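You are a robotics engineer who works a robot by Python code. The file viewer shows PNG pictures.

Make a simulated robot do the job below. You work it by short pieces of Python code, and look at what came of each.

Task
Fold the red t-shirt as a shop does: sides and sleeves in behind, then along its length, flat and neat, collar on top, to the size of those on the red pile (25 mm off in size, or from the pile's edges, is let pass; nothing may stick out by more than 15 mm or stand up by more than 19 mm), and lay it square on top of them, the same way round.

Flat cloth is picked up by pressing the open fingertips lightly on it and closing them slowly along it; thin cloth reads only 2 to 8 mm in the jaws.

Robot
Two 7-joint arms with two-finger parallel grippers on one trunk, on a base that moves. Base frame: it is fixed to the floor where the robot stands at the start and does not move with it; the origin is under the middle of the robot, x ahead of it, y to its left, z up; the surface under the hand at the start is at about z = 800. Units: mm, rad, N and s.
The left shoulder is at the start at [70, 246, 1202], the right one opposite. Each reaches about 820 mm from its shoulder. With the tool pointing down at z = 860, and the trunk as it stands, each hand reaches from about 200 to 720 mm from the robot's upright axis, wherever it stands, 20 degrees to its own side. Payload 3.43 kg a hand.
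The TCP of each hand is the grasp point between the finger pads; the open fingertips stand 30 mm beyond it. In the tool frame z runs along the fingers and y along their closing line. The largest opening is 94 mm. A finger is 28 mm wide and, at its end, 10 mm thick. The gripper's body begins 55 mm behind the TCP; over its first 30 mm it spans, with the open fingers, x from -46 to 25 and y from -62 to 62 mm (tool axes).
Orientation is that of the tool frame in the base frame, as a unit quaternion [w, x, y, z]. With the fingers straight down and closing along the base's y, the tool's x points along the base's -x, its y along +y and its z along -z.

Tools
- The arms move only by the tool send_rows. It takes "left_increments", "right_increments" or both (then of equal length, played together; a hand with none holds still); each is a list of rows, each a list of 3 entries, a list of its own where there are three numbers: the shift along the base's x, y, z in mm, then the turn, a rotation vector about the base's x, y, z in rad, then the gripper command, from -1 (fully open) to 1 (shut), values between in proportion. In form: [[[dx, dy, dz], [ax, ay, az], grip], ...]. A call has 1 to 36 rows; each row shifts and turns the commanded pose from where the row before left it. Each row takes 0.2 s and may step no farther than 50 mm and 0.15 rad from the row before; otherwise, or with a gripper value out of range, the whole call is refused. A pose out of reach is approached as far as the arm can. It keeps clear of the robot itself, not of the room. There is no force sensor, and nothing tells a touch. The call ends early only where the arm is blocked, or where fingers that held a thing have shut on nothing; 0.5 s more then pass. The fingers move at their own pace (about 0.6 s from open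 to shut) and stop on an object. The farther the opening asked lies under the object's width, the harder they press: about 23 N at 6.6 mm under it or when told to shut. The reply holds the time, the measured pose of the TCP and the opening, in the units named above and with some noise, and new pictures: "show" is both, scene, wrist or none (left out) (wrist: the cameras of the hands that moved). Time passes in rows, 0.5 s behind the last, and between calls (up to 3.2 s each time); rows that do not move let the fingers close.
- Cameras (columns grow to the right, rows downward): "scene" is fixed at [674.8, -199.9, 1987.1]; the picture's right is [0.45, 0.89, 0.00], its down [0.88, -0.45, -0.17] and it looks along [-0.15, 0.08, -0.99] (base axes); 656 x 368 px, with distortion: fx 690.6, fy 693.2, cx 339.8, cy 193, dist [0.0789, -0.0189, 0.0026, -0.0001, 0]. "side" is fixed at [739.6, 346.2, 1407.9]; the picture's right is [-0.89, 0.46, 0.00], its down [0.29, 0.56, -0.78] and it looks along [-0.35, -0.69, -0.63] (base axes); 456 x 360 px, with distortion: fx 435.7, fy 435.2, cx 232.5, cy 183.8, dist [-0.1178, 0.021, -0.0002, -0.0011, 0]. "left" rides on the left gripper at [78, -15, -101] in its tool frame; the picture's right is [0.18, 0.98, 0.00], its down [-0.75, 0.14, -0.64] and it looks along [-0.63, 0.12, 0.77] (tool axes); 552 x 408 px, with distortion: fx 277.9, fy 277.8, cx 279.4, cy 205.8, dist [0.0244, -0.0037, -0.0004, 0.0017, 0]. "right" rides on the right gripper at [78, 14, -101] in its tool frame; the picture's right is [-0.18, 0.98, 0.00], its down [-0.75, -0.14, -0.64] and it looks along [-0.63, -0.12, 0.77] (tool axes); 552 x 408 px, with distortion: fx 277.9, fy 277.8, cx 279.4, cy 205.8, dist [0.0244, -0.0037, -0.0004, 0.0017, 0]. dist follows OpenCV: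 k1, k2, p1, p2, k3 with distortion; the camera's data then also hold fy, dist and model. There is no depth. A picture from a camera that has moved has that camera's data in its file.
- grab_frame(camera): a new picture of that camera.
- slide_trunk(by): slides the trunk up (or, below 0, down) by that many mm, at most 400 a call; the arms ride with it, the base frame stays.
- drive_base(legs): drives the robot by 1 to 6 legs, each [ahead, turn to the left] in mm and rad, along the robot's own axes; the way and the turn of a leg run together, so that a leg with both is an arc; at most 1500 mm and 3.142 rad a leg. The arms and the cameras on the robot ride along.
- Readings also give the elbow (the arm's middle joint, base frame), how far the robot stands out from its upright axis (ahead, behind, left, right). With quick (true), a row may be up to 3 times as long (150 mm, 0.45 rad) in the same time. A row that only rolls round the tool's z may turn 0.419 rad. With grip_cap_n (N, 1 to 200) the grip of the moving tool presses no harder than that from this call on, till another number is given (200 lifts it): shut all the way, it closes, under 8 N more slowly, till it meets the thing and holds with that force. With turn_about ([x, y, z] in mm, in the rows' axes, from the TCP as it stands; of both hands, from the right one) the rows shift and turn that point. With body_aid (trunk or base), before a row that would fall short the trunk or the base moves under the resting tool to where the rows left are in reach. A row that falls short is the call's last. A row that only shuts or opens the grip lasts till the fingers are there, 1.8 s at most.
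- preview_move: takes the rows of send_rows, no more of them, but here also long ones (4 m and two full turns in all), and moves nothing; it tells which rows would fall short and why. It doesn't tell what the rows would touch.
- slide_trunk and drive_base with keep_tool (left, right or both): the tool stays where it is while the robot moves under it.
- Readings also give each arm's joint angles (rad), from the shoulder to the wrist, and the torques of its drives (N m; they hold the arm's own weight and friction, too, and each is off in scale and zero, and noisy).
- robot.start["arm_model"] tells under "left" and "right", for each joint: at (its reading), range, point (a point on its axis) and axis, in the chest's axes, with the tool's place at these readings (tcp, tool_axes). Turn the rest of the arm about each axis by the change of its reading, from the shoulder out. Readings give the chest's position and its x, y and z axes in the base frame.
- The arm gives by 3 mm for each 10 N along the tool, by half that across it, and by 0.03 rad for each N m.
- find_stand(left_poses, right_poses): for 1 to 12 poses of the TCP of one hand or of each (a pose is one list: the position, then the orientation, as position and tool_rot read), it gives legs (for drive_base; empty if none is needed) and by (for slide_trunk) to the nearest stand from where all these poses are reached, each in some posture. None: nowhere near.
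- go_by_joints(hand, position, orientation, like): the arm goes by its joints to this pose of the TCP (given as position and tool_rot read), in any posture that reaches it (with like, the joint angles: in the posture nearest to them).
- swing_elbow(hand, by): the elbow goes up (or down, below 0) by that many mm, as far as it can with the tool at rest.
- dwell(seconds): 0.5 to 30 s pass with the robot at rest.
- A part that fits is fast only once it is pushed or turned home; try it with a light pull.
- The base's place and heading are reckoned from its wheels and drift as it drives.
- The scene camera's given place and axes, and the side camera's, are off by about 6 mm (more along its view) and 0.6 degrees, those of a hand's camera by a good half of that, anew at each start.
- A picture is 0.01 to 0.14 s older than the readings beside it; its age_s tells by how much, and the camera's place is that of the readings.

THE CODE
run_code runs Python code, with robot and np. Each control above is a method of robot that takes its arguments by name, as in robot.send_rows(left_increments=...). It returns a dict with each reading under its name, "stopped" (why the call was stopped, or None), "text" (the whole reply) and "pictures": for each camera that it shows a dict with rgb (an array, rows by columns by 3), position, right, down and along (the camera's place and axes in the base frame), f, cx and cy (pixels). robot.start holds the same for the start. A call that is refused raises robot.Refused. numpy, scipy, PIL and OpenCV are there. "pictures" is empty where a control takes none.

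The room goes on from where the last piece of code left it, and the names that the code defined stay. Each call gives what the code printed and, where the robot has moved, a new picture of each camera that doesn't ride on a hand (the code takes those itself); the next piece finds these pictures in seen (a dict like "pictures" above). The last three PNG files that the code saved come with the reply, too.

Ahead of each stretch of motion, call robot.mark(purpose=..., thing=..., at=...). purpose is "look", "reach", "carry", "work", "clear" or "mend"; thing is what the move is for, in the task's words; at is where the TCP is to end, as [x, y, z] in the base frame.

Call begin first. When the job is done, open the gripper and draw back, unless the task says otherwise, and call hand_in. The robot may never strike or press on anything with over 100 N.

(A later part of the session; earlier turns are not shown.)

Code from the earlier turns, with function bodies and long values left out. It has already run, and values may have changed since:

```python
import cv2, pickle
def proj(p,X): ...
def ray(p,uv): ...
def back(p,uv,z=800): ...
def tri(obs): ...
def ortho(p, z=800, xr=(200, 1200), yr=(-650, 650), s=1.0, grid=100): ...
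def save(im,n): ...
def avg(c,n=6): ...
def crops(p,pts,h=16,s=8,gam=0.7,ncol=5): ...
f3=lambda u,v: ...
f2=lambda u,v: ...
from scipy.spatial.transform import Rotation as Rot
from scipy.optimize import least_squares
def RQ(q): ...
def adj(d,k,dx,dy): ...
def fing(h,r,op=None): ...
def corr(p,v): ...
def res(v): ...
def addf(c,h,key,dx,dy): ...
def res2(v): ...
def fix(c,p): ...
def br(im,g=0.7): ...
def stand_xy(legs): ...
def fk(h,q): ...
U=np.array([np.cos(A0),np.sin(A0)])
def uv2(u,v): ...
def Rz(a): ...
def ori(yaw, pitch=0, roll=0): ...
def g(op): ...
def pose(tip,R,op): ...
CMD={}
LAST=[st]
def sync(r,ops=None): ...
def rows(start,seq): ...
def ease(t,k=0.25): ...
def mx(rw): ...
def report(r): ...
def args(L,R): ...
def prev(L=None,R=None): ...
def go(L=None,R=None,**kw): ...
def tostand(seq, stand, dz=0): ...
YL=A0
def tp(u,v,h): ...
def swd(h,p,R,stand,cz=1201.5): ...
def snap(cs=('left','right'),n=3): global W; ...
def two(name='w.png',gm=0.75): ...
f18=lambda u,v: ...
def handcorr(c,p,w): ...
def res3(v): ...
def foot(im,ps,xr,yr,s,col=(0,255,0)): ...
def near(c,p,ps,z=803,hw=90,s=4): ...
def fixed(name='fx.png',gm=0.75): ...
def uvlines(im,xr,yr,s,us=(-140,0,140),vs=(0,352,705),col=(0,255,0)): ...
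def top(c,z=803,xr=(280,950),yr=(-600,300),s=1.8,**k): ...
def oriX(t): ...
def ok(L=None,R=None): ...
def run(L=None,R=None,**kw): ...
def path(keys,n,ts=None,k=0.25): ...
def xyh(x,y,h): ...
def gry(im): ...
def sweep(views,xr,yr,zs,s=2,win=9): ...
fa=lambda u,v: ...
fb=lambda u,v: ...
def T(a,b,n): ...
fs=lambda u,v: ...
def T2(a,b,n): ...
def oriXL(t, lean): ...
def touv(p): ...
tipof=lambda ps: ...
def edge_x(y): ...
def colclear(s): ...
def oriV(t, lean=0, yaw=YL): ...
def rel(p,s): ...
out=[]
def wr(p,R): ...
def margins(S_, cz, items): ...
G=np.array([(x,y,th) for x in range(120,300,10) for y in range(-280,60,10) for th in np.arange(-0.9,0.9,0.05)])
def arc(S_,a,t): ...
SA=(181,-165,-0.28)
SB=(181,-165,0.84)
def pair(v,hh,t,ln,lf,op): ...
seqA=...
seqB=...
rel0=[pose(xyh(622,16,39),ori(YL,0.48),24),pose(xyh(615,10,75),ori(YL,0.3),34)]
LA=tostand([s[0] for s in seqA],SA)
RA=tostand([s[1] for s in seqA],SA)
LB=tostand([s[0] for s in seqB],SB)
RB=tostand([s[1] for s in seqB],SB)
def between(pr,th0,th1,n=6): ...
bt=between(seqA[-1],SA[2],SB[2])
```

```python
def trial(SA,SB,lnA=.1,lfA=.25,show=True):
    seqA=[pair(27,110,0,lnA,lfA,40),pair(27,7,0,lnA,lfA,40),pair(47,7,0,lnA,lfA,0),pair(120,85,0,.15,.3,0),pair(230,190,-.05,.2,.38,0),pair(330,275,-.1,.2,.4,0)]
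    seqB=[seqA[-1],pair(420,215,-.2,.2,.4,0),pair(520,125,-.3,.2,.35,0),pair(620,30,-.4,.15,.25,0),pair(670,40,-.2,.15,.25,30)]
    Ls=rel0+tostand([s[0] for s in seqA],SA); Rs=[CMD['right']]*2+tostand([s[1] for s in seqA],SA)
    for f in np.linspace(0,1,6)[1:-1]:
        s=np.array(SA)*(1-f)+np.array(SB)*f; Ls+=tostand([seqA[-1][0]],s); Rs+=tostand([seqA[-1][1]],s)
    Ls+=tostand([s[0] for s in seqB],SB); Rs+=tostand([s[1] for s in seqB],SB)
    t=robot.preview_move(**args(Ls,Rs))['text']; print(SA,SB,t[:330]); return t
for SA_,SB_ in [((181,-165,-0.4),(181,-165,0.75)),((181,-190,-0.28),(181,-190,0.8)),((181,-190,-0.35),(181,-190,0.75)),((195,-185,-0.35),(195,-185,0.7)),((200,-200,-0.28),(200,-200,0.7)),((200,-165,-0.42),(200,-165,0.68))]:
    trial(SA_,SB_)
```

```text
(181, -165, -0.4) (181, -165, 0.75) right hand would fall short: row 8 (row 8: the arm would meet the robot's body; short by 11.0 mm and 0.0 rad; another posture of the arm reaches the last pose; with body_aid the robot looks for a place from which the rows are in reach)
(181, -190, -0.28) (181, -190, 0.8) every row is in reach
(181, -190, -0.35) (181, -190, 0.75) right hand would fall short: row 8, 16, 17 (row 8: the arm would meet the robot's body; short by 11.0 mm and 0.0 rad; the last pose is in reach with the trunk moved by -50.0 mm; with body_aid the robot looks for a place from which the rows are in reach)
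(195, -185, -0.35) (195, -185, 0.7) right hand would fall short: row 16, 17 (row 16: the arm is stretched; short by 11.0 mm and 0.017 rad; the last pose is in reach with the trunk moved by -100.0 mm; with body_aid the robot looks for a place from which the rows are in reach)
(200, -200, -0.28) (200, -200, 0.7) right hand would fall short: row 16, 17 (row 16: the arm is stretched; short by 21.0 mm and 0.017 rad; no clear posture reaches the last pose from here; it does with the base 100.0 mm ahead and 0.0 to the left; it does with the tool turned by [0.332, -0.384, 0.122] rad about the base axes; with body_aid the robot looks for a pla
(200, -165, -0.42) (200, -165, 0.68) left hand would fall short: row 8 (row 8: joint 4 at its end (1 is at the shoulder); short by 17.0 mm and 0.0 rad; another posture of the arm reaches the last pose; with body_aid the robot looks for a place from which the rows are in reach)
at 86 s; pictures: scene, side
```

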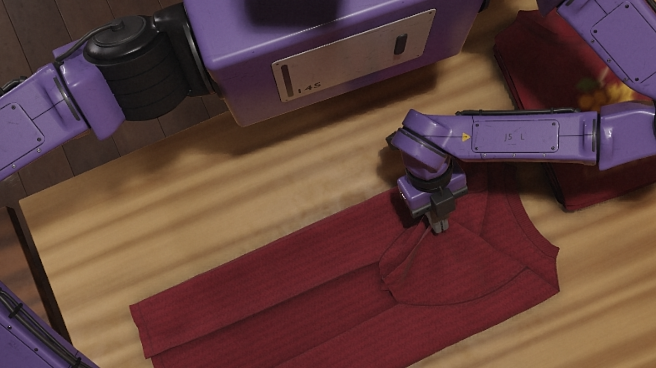

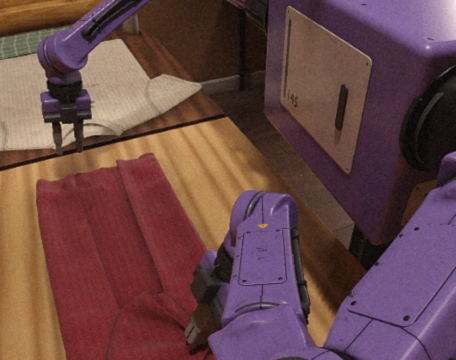

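```python
import re, io, contextlib
print(robot.preview_move(**args([pose(xyh(650,-200,150),ori(0),30)],[pose(xyh(650,-200,150),ori(0),30)]))['text'][:300])
for x in(160,180,200):
  for y in(-175,-190,-205):
    line=[]
    for ta,tb in[(-0.18,0.8),(-0.24,0.85),(-0.3,0.9)]:
        with contextlib.redirect_stdout(io.StringIO()): t=trial((x,y,ta),(x,y,tb))
        line.append('ok' if t.startswith('every') else ';'.join(m[0][0]+':'+m[1].strip() for m in re.findall(r'(left|right) hand would fall short: row ([\d, ]+)',t)))
    print(x,y,line)
```

```text
left hand would fall short: row 1 (row 1: the arm would meet the other arm; short by 50.0 mm and 0.087 rad; another posture of the arm reaches the last pose; with body_aid the robot looks for a place from which the rows are in reach)
right hand would fall short: row 1 (row 1: the arm would meet the 
160 -175 ['l:3, 4, 5, 13', 'l:4, 13', 'l:13, 14']
160 -190 ['l:4;r:16, 17', 'l:13', 'l:13']
160 -205 ['r:16, 17', 'r:16, 17', 'l:13;r:8']
180 -175 ['l:3, 4, 5', 'l:4, 13', 'l:13']
180 -190 ['l:4', 'ok', 'l:13']
180 -205 ['r:16, 17', 'ok', 'ok']
200 -175 ['l:3, 4, 5', 'l:4', 'l:13']
200 -190 ['l:4', 'ok', 'ok']
200 -205 ['ok', 'ok', 'l:8']
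at 86 s; pictures: scene, side
```

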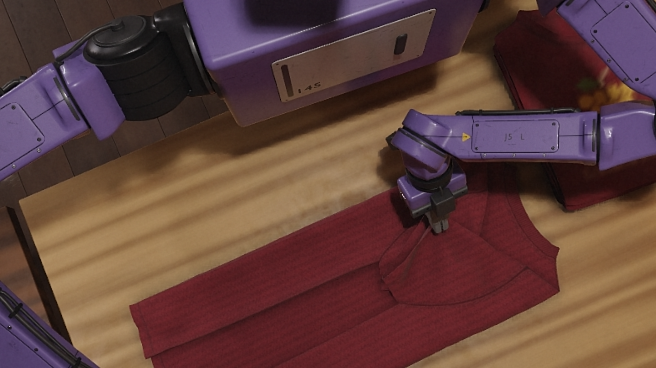

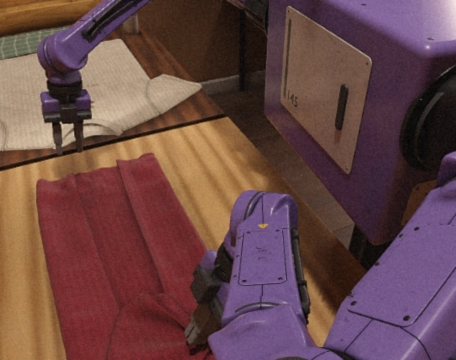

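```python
SA=(186,-198,-0.25)
def sim(s,legs):
    x,y,h=s
    for a,t in legs:
        if abs(t)<1e-9: x+=a*np.cos(h); y+=a*np.sin(h)
        else: x+=a/t*(np.sin(h+t)-np.sin(h)); y-=a/t*(np.cos(h+t)-np.cos(h))
        h+=t
    return np.array([x,y,h])
def here():
    r=LAST[-1]; return np.array([r['chest position'][0],r['chest position'][1],r['robot x, y, heading'][2]])
s0=here()
v=least_squares(lambda v:(sim(s0,[[-230,0.85],[0,v[0]],[v[1],v[2]]])-SA)*[1,1,200],[-1.5,170,.6]).x
legs=[[-230,0.85],[0,float(v[0])],[float(v[1]),float(v[2])]]; print(legs)
print(min(colclear(sim(s0,legs[:i]+[[legs[i][0]*f,legs[i][1]*f]])) for i in range(3) for f in np.linspace(0.01,1,20)))
pl_,pr_=pair(20,105,0,.1,.25,40); tl=tostand([pl_],SA)[0]; tr=tostand([pr_],SA)[0]
L=path([CMD['left'],rel0[0],pose(xyh(620,0,80),ori(YL,0.35),34),tl],15,ts=[0,.12,.32,1],k=0.15)
R=path([CMD['right'],tr],15,k=0.15)
robot.mark(purpose='reach',thing='red t-shirt: hem corners',at=pl_[0].tolist())
r=run(L,R)
snap(('left','right','scene','side')); two(); save(top('scene'),'t.png')
```

```text
[[-230, 0.85], [0, -2.0012015255234163], [173.63421899130668, 1.0442015255234165]]
42.88457662485115
t 89.3 stopped None base [283.2, -17.7, -0.143] chest [281.5, -20.2, 1201.6]
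left [657.4, -265.7, 933.5] err [-0.6  0.1 -0.4] roterr [-0.001 -0.004  0.   ] open 40.6 q [1.459, -0.283, 1.44, 1.213, -1.201, -1.751, 2.269] tau [12.65, -0.44, 8.01, 0.91, -0.13, 0.04, 0.07] elb [636.0, 66.0, 1168.0]
right [865.5, -253.6, 932.8] err [ 0.3 -0.2 -0.3] roterr [-0.004  0.003  0.004] open 40.9 q [1.986, 0.33, 0.677, 1.424, -0.908, -0.885, 0.852] tau [16.99, 0.36, 5.53, -3.98, -0.1, 0.16, 0.0] elb [566.0, -388.0, 1294.0]
at 89 s; pictures: scene, side, w.png, t.png
```

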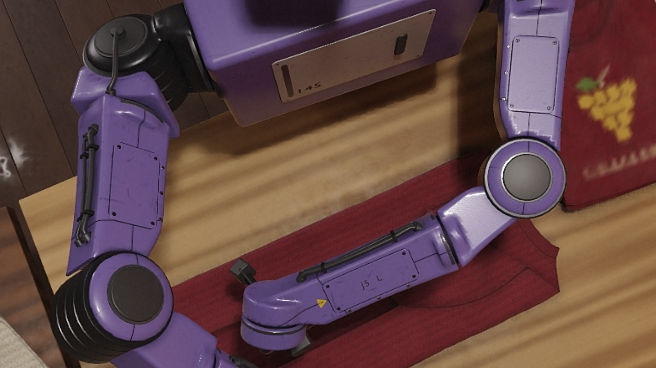

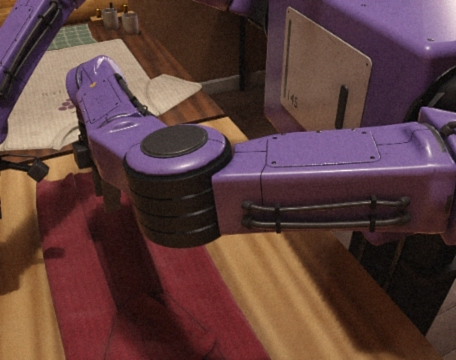

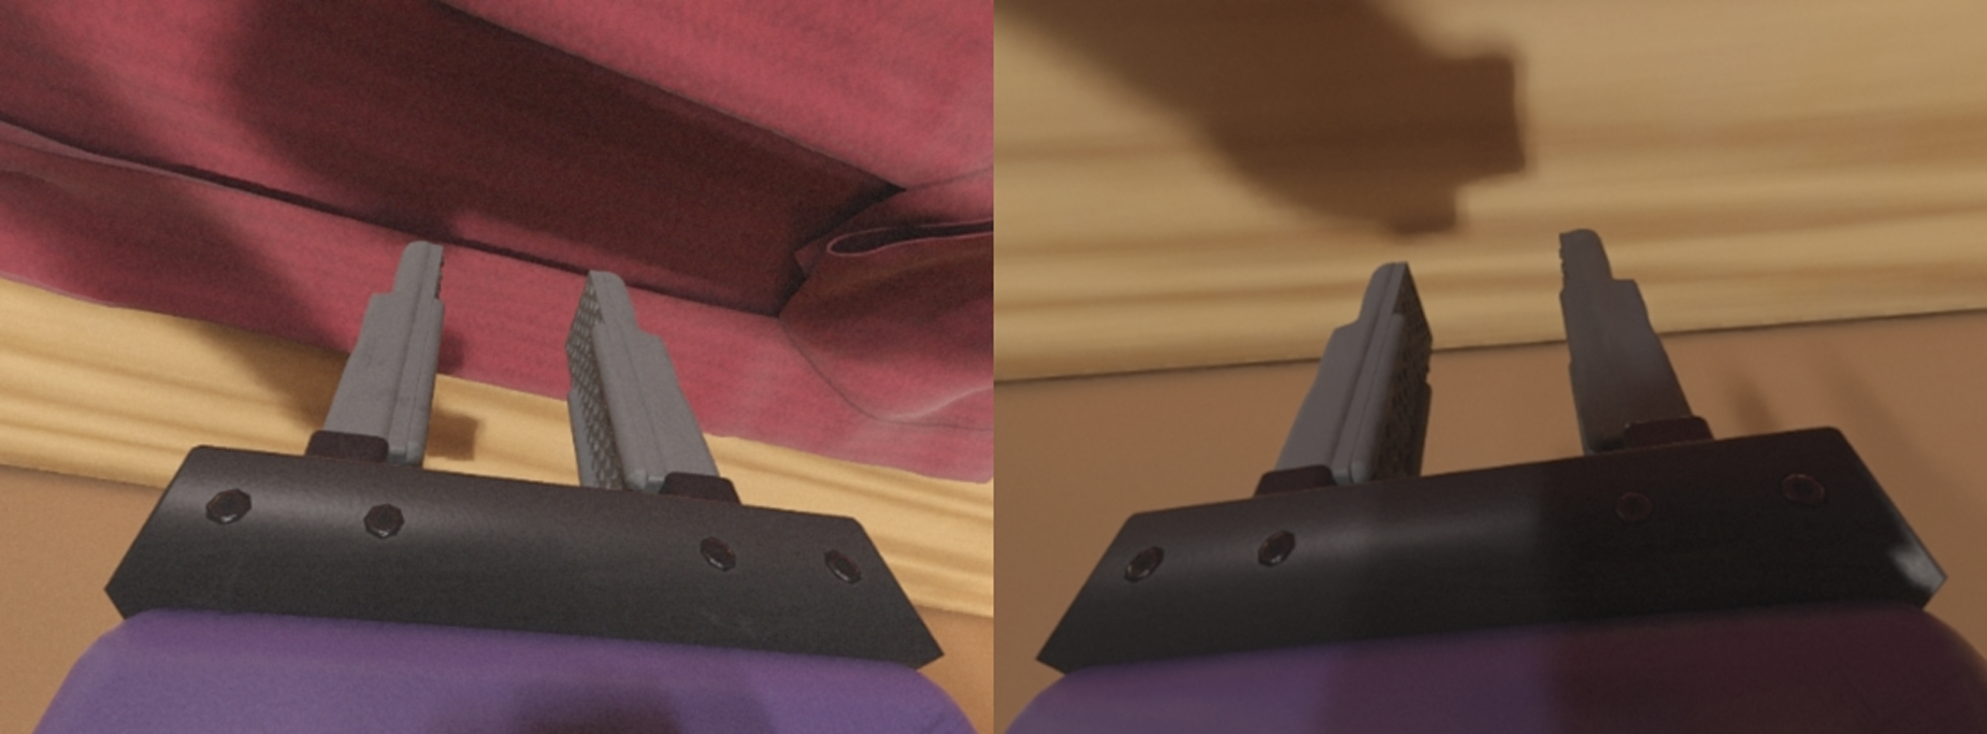

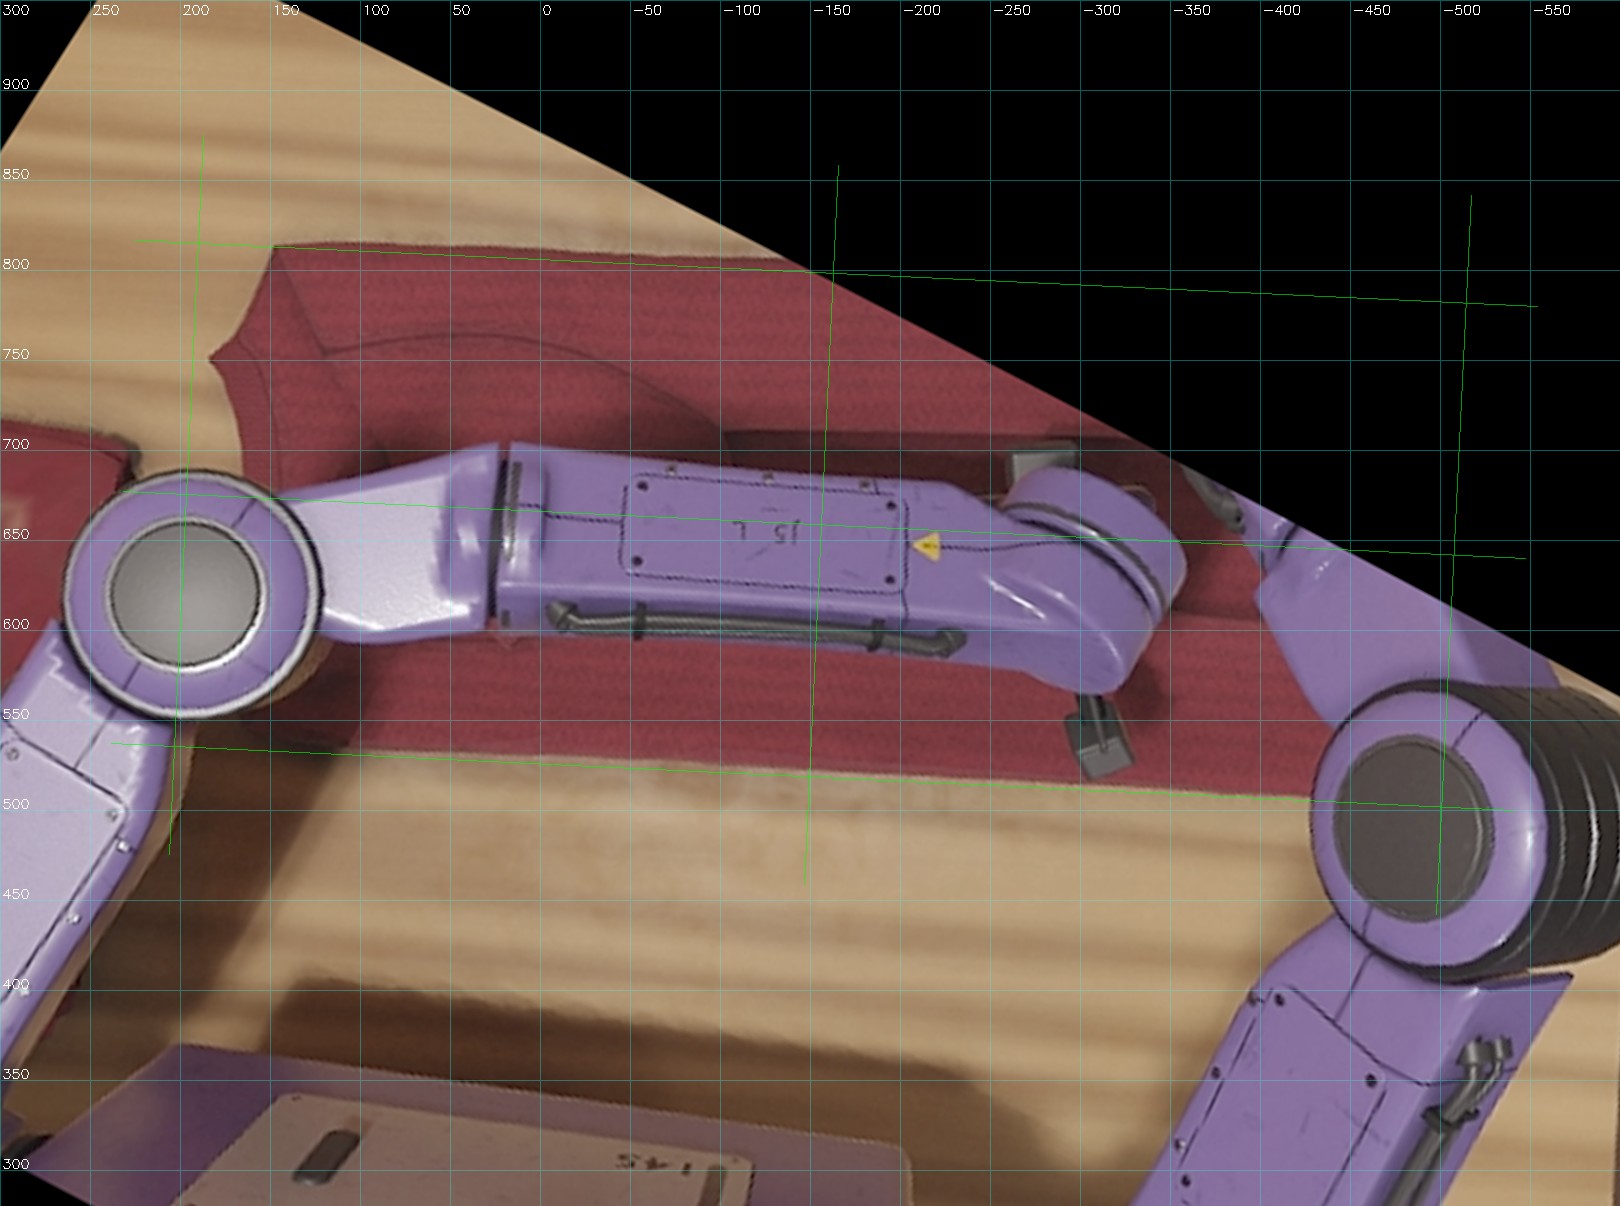

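```python
s0=here()
mk=lambda v:[[float(v[0]),0],[0,float(v[1])],[float(v[2]),0],[110,float(SA[2]-s0[2]-v[1])]]
v=least_squares(lambda v:np.r_[(sim(s0,mk(v))-SA)[:2],(v[1]+0.95)*200],[-260,-.9,170]).x
legs=mk(v); print(legs,sim(s0,legs))
print(min(colclear(sim(s0,legs[:i]+[[legs[i][0]*f,legs[i][1]*f]])) for i in range(4) for f in np.linspace(0.01,1,20)))
robot.mark(purpose='reach',thing='red t-shirt: hem corners',at=pl_[0].tolist())
r=robot.drive_base(legs=legs); LAST.append(r); sync(r); report(r); print(r['text'][:200] if r['stopped'] else '')
snap(('left','right','scene','side')); two(); save(top('scene'),'t.png')
save(np.hstack([top(c,z=806,xr=(450,850),yr=(-640,-300),s=2.5) for c in('left','right')]),'h.png')
```

```text
[[-258.47189494820407, 0], [0, -0.95], [166.89722450409388, 0], [110, 0.843]] [ 186.   -198.     -0.25]
42.067977963643045
t 97.3 stopped None base [183.3, -202.7, -0.247] chest [186.6, -200.6, 1201.6]
left [536.0, -482.6, 933.4] err [0. 0. 0.] roterr [0. 0. 0.] open 40.6 q [1.466, -0.283, 1.435, 1.213, -1.196, -1.747, 2.265] tau [13.04, -0.85, 8.09, 0.34, -0.04, -0.05, 0.04] elb [547.0, -151.0, 1169.0]
right [743.6, -493.0, 932.8] err [0. 0. 0.] roterr [0. 0. 0.] open 40.9 q [1.991, 0.332, 0.672, 1.429, -0.908, -0.873, 0.846] tau [17.47, -0.68, 5.35, -4.29, 0.03, 0.14, 0.06] elb [431.0, -596.0, 1295.0]
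at 97 s; pictures: scene, side, w.png, t.png, h.png
```

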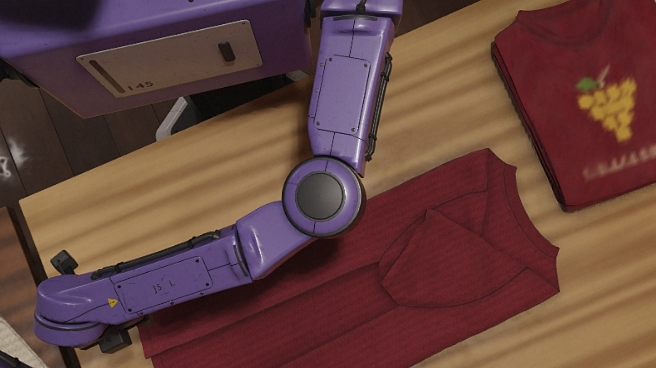

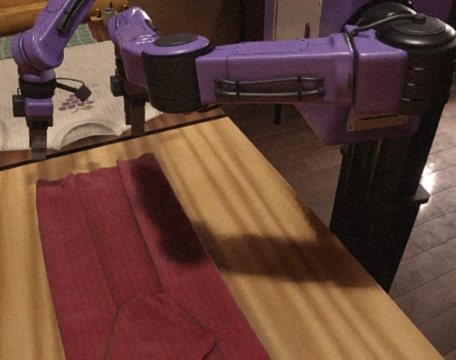

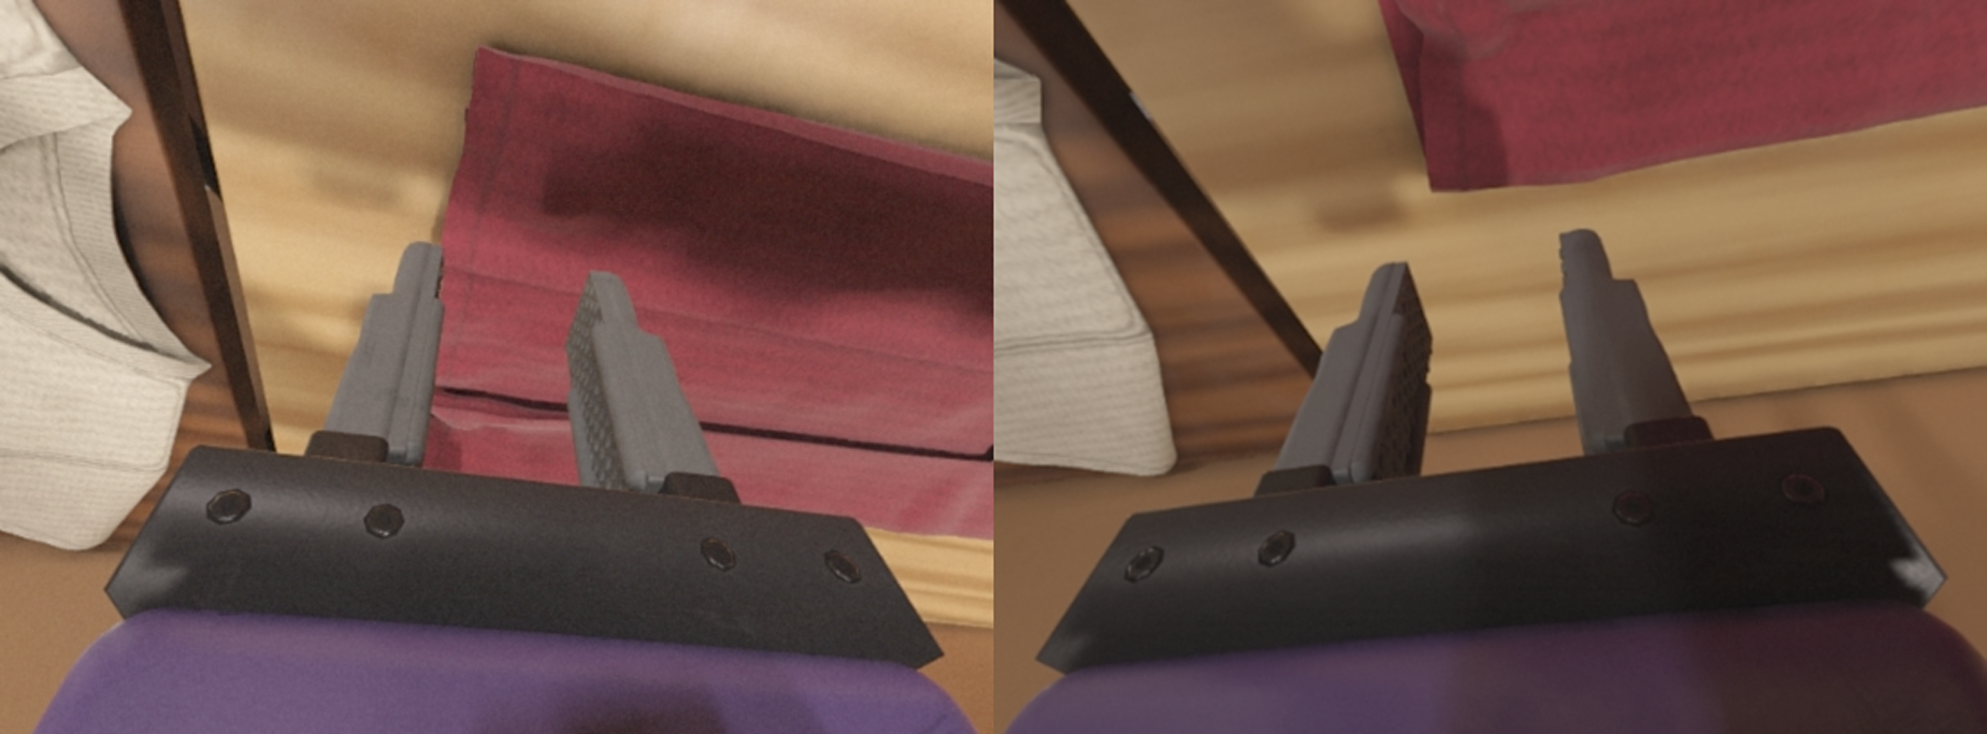

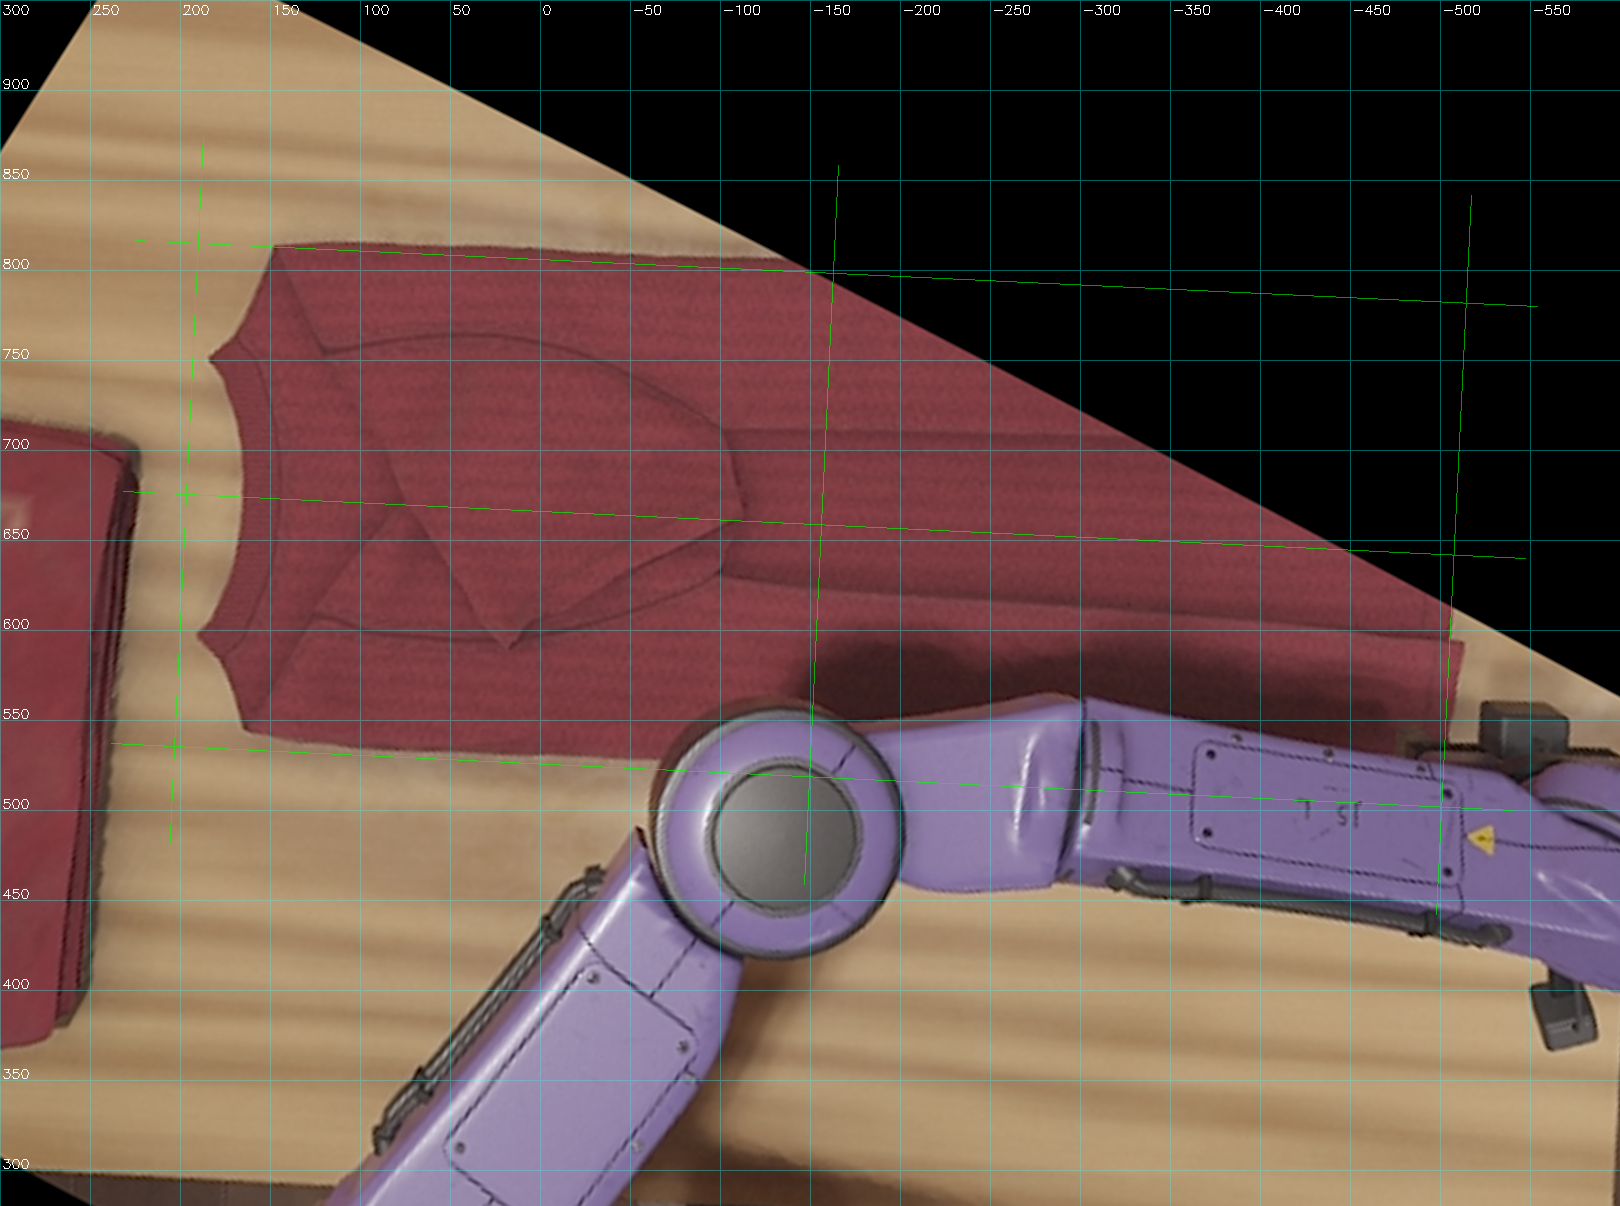

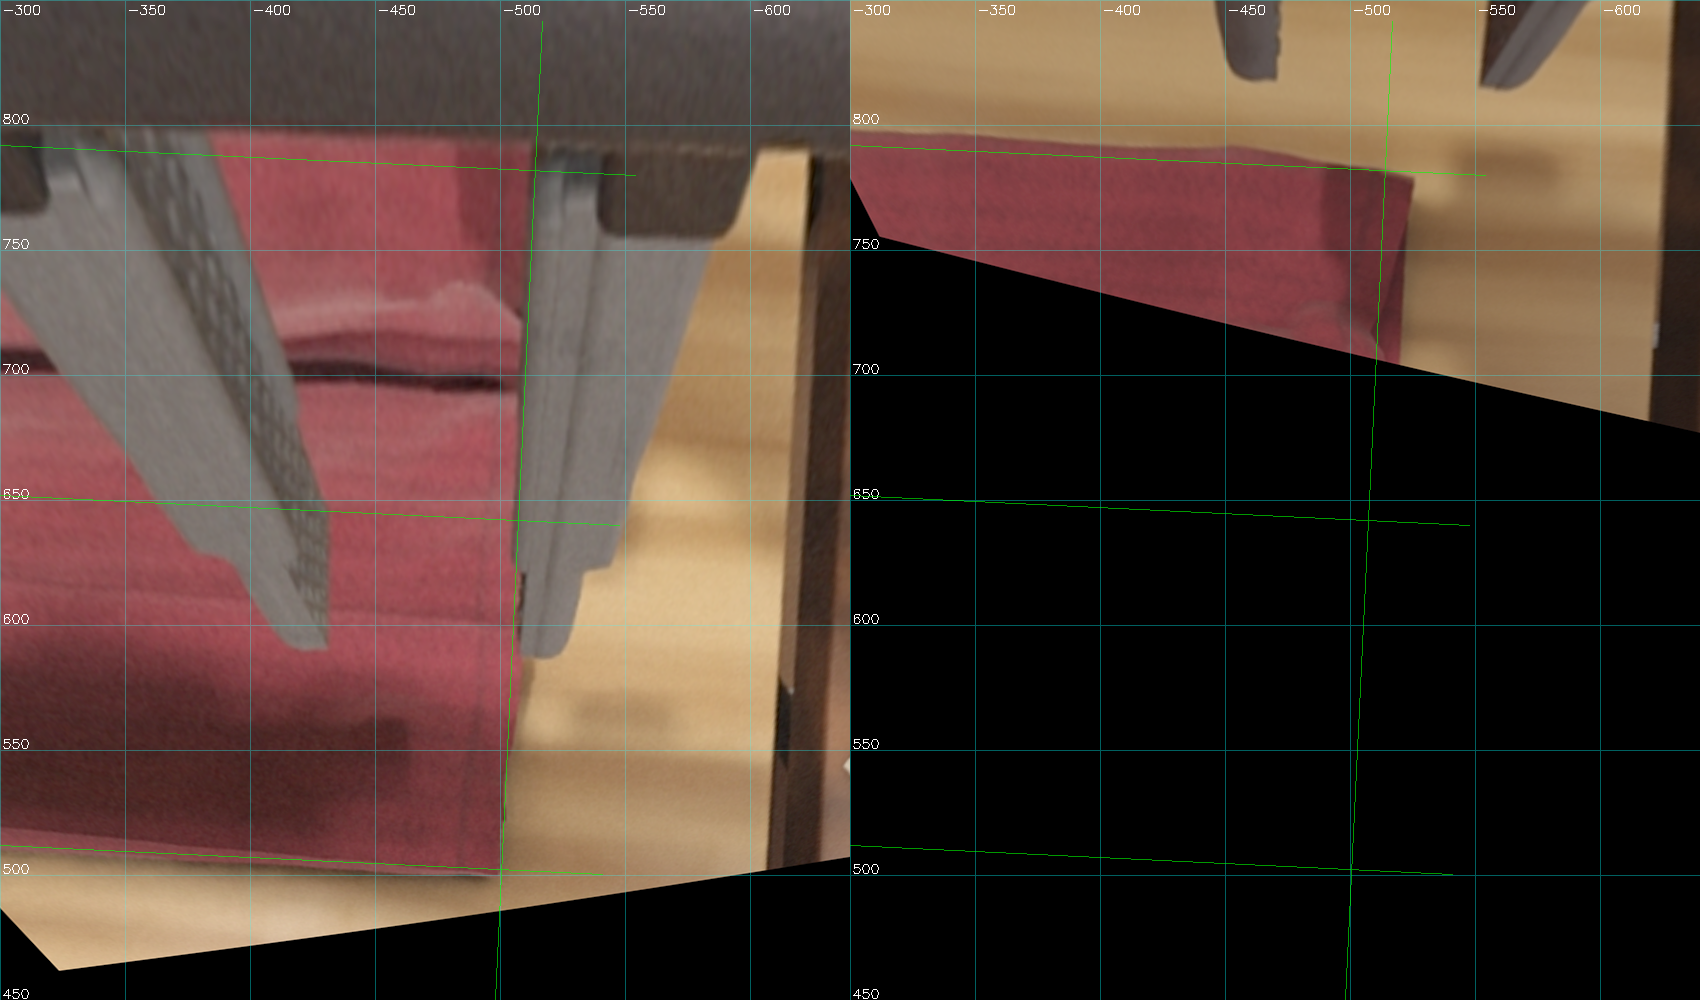

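```python
Yh=-0.075
def oriH(t,lean): return oriV(t,lean,Yh)
Vh=np.array([-np.sin(Yh),np.cos(Yh),0])
gl=pose(xyh(539,-473,6.4),oriH(0,.1),42); gr=pose(xyh(747,-489,7.2),oriH(0,.2),42)
save(np.hstack([near('left',W['left'],gl,z=808),near('right',W['right'],gr,z=808)]),'n.png')
L1=path([CMD['left'],gl],7); R1=path([CMD['right'],gr],7)
n=7
L2=[(gl[0]+Vh*min(17,21*(i+1)/n),gl[1],42*(1-(i+1)/n)) for i in range(n)]; L2.append(L2[-1])
R2=[(gr[0]+Vh*min(17,21*(i+1)/n),gr[1],42*(1-(i+1)/n)) for i in range(n)]; R2.append(R2[-1])
robot.mark(purpose='reach',thing='red t-shirt: hem corners',at=L2[-1][0].tolist())
r=run(L1+L2,R1+R2)
snap(('left','right','scene','side')); two()
```

```text
t 105.5 stopped None base [183.4, -202.7, -0.247] chest [185.4, -200.7, 1201.1]
left [536.0, -456.3, 836.2] err [-1.3 -0.5  0.9] roterr [-0.    -0.002  0.001] open 5.6 q [1.307, -0.227, 1.304, 1.22, -1.398, -1.555, 2.168] tau [11.48, -1.59, 6.35, 0.96, 0.03, -0.19, 0.04] elb [547.0, -134.0, 1122.0]
right [741.2, -472.4, 836.9] err [-1.1 -0.8  1.3] roterr [-0.003 -0.002  0.002] open 5.3 q [1.766, 0.199, 0.639, 1.253, -0.939, -0.787, 0.874] tau [16.45, -0.28, 4.71, -3.18, 0.16, 0.18, 0.05] elb [461.0, -566.0, 1234.0]
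at 106 s; pictures: scene, side, n.png, w.png
```

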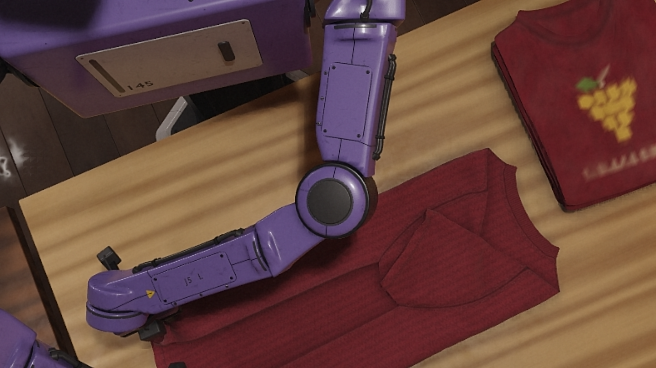

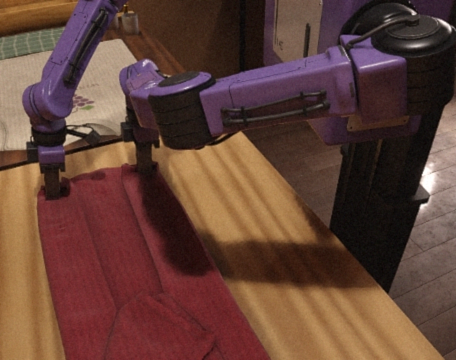

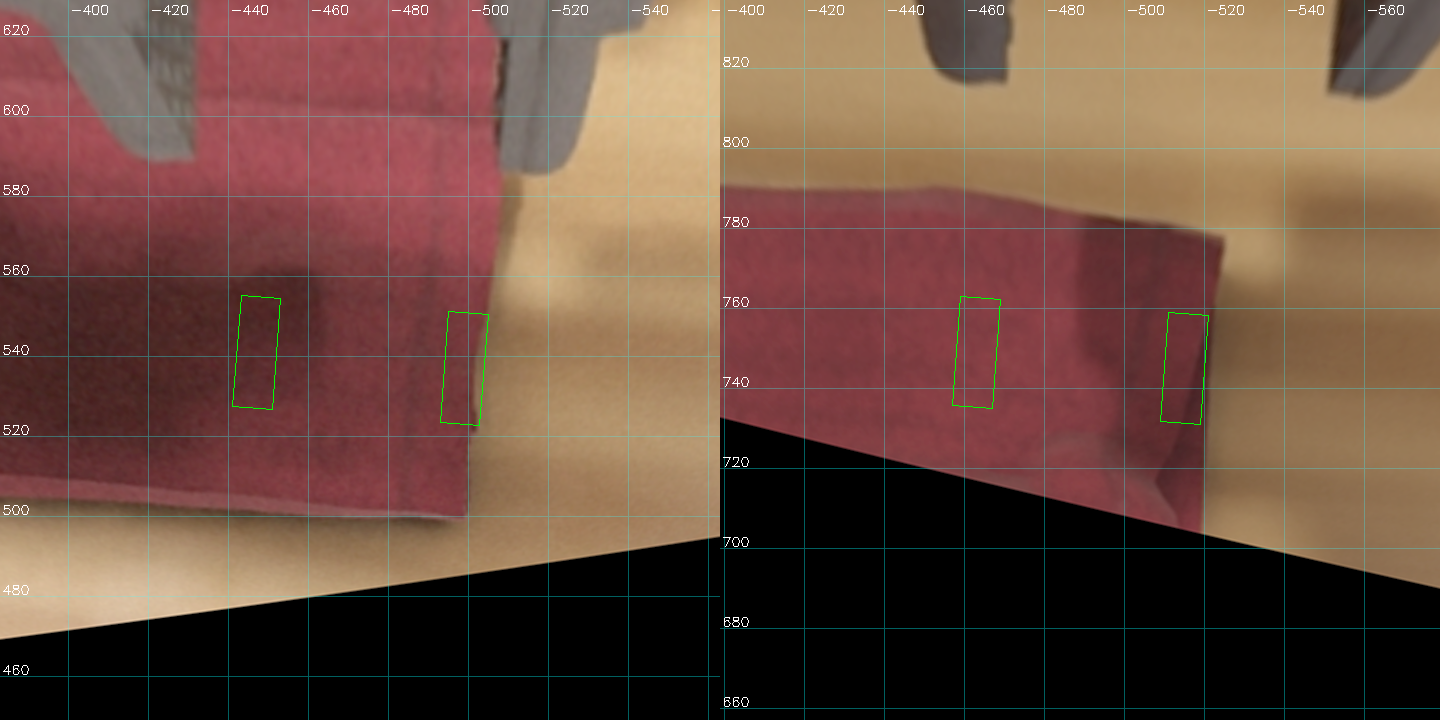

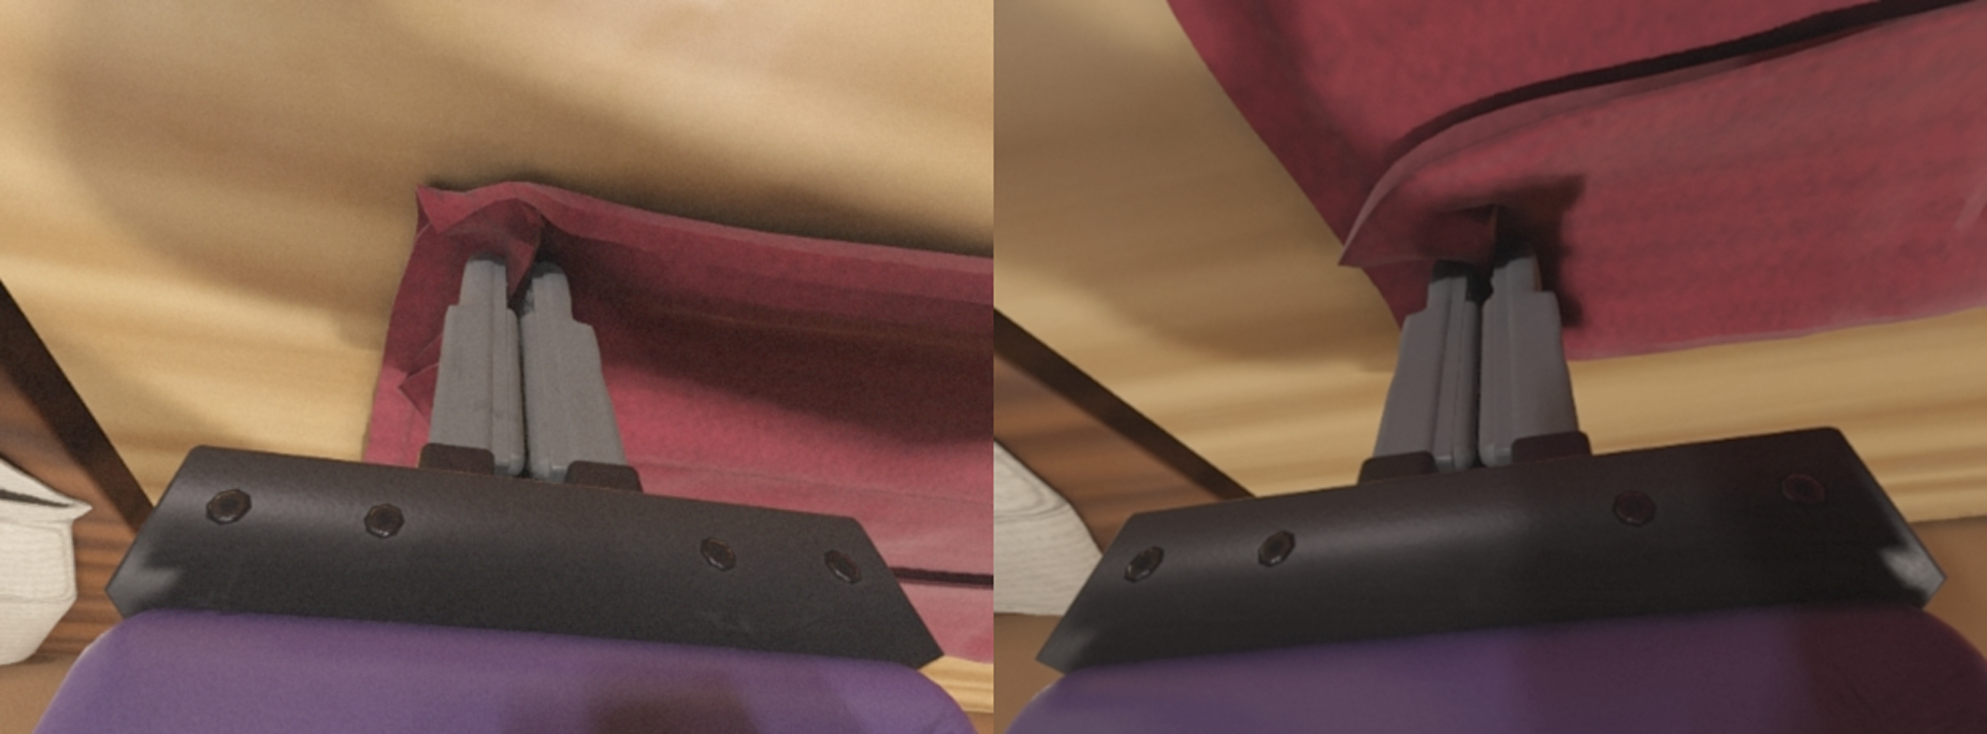

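```python
names=['pose','ori','oriX','oriXL','oriV','oriH','pair','path','run','prev','ok','sync','report','tostand','here','sim','colclear','margins','swd','tipof','snap','avg','two','top','near','ortho','back','proj','tri','fing','br','save','f18','tp','uv2','touv','xyh','go','fix']
snap(('left','right','scene','side'),6)
two('w.png',0.7)
save(cv2.resize(br(W['side']['rgb']),None,fx=3,fy=3,interpolation=cv2.INTER_CUBIC),'side.png')
save(cv2.resize(br(W['scene']['rgb']),None,fx=2.5,fy=2.5,interpolation=cv2.INTER_CUBIC),'scene.png')
```

```text
at 106 s; pictures: w.png, side.png, scene.png
```

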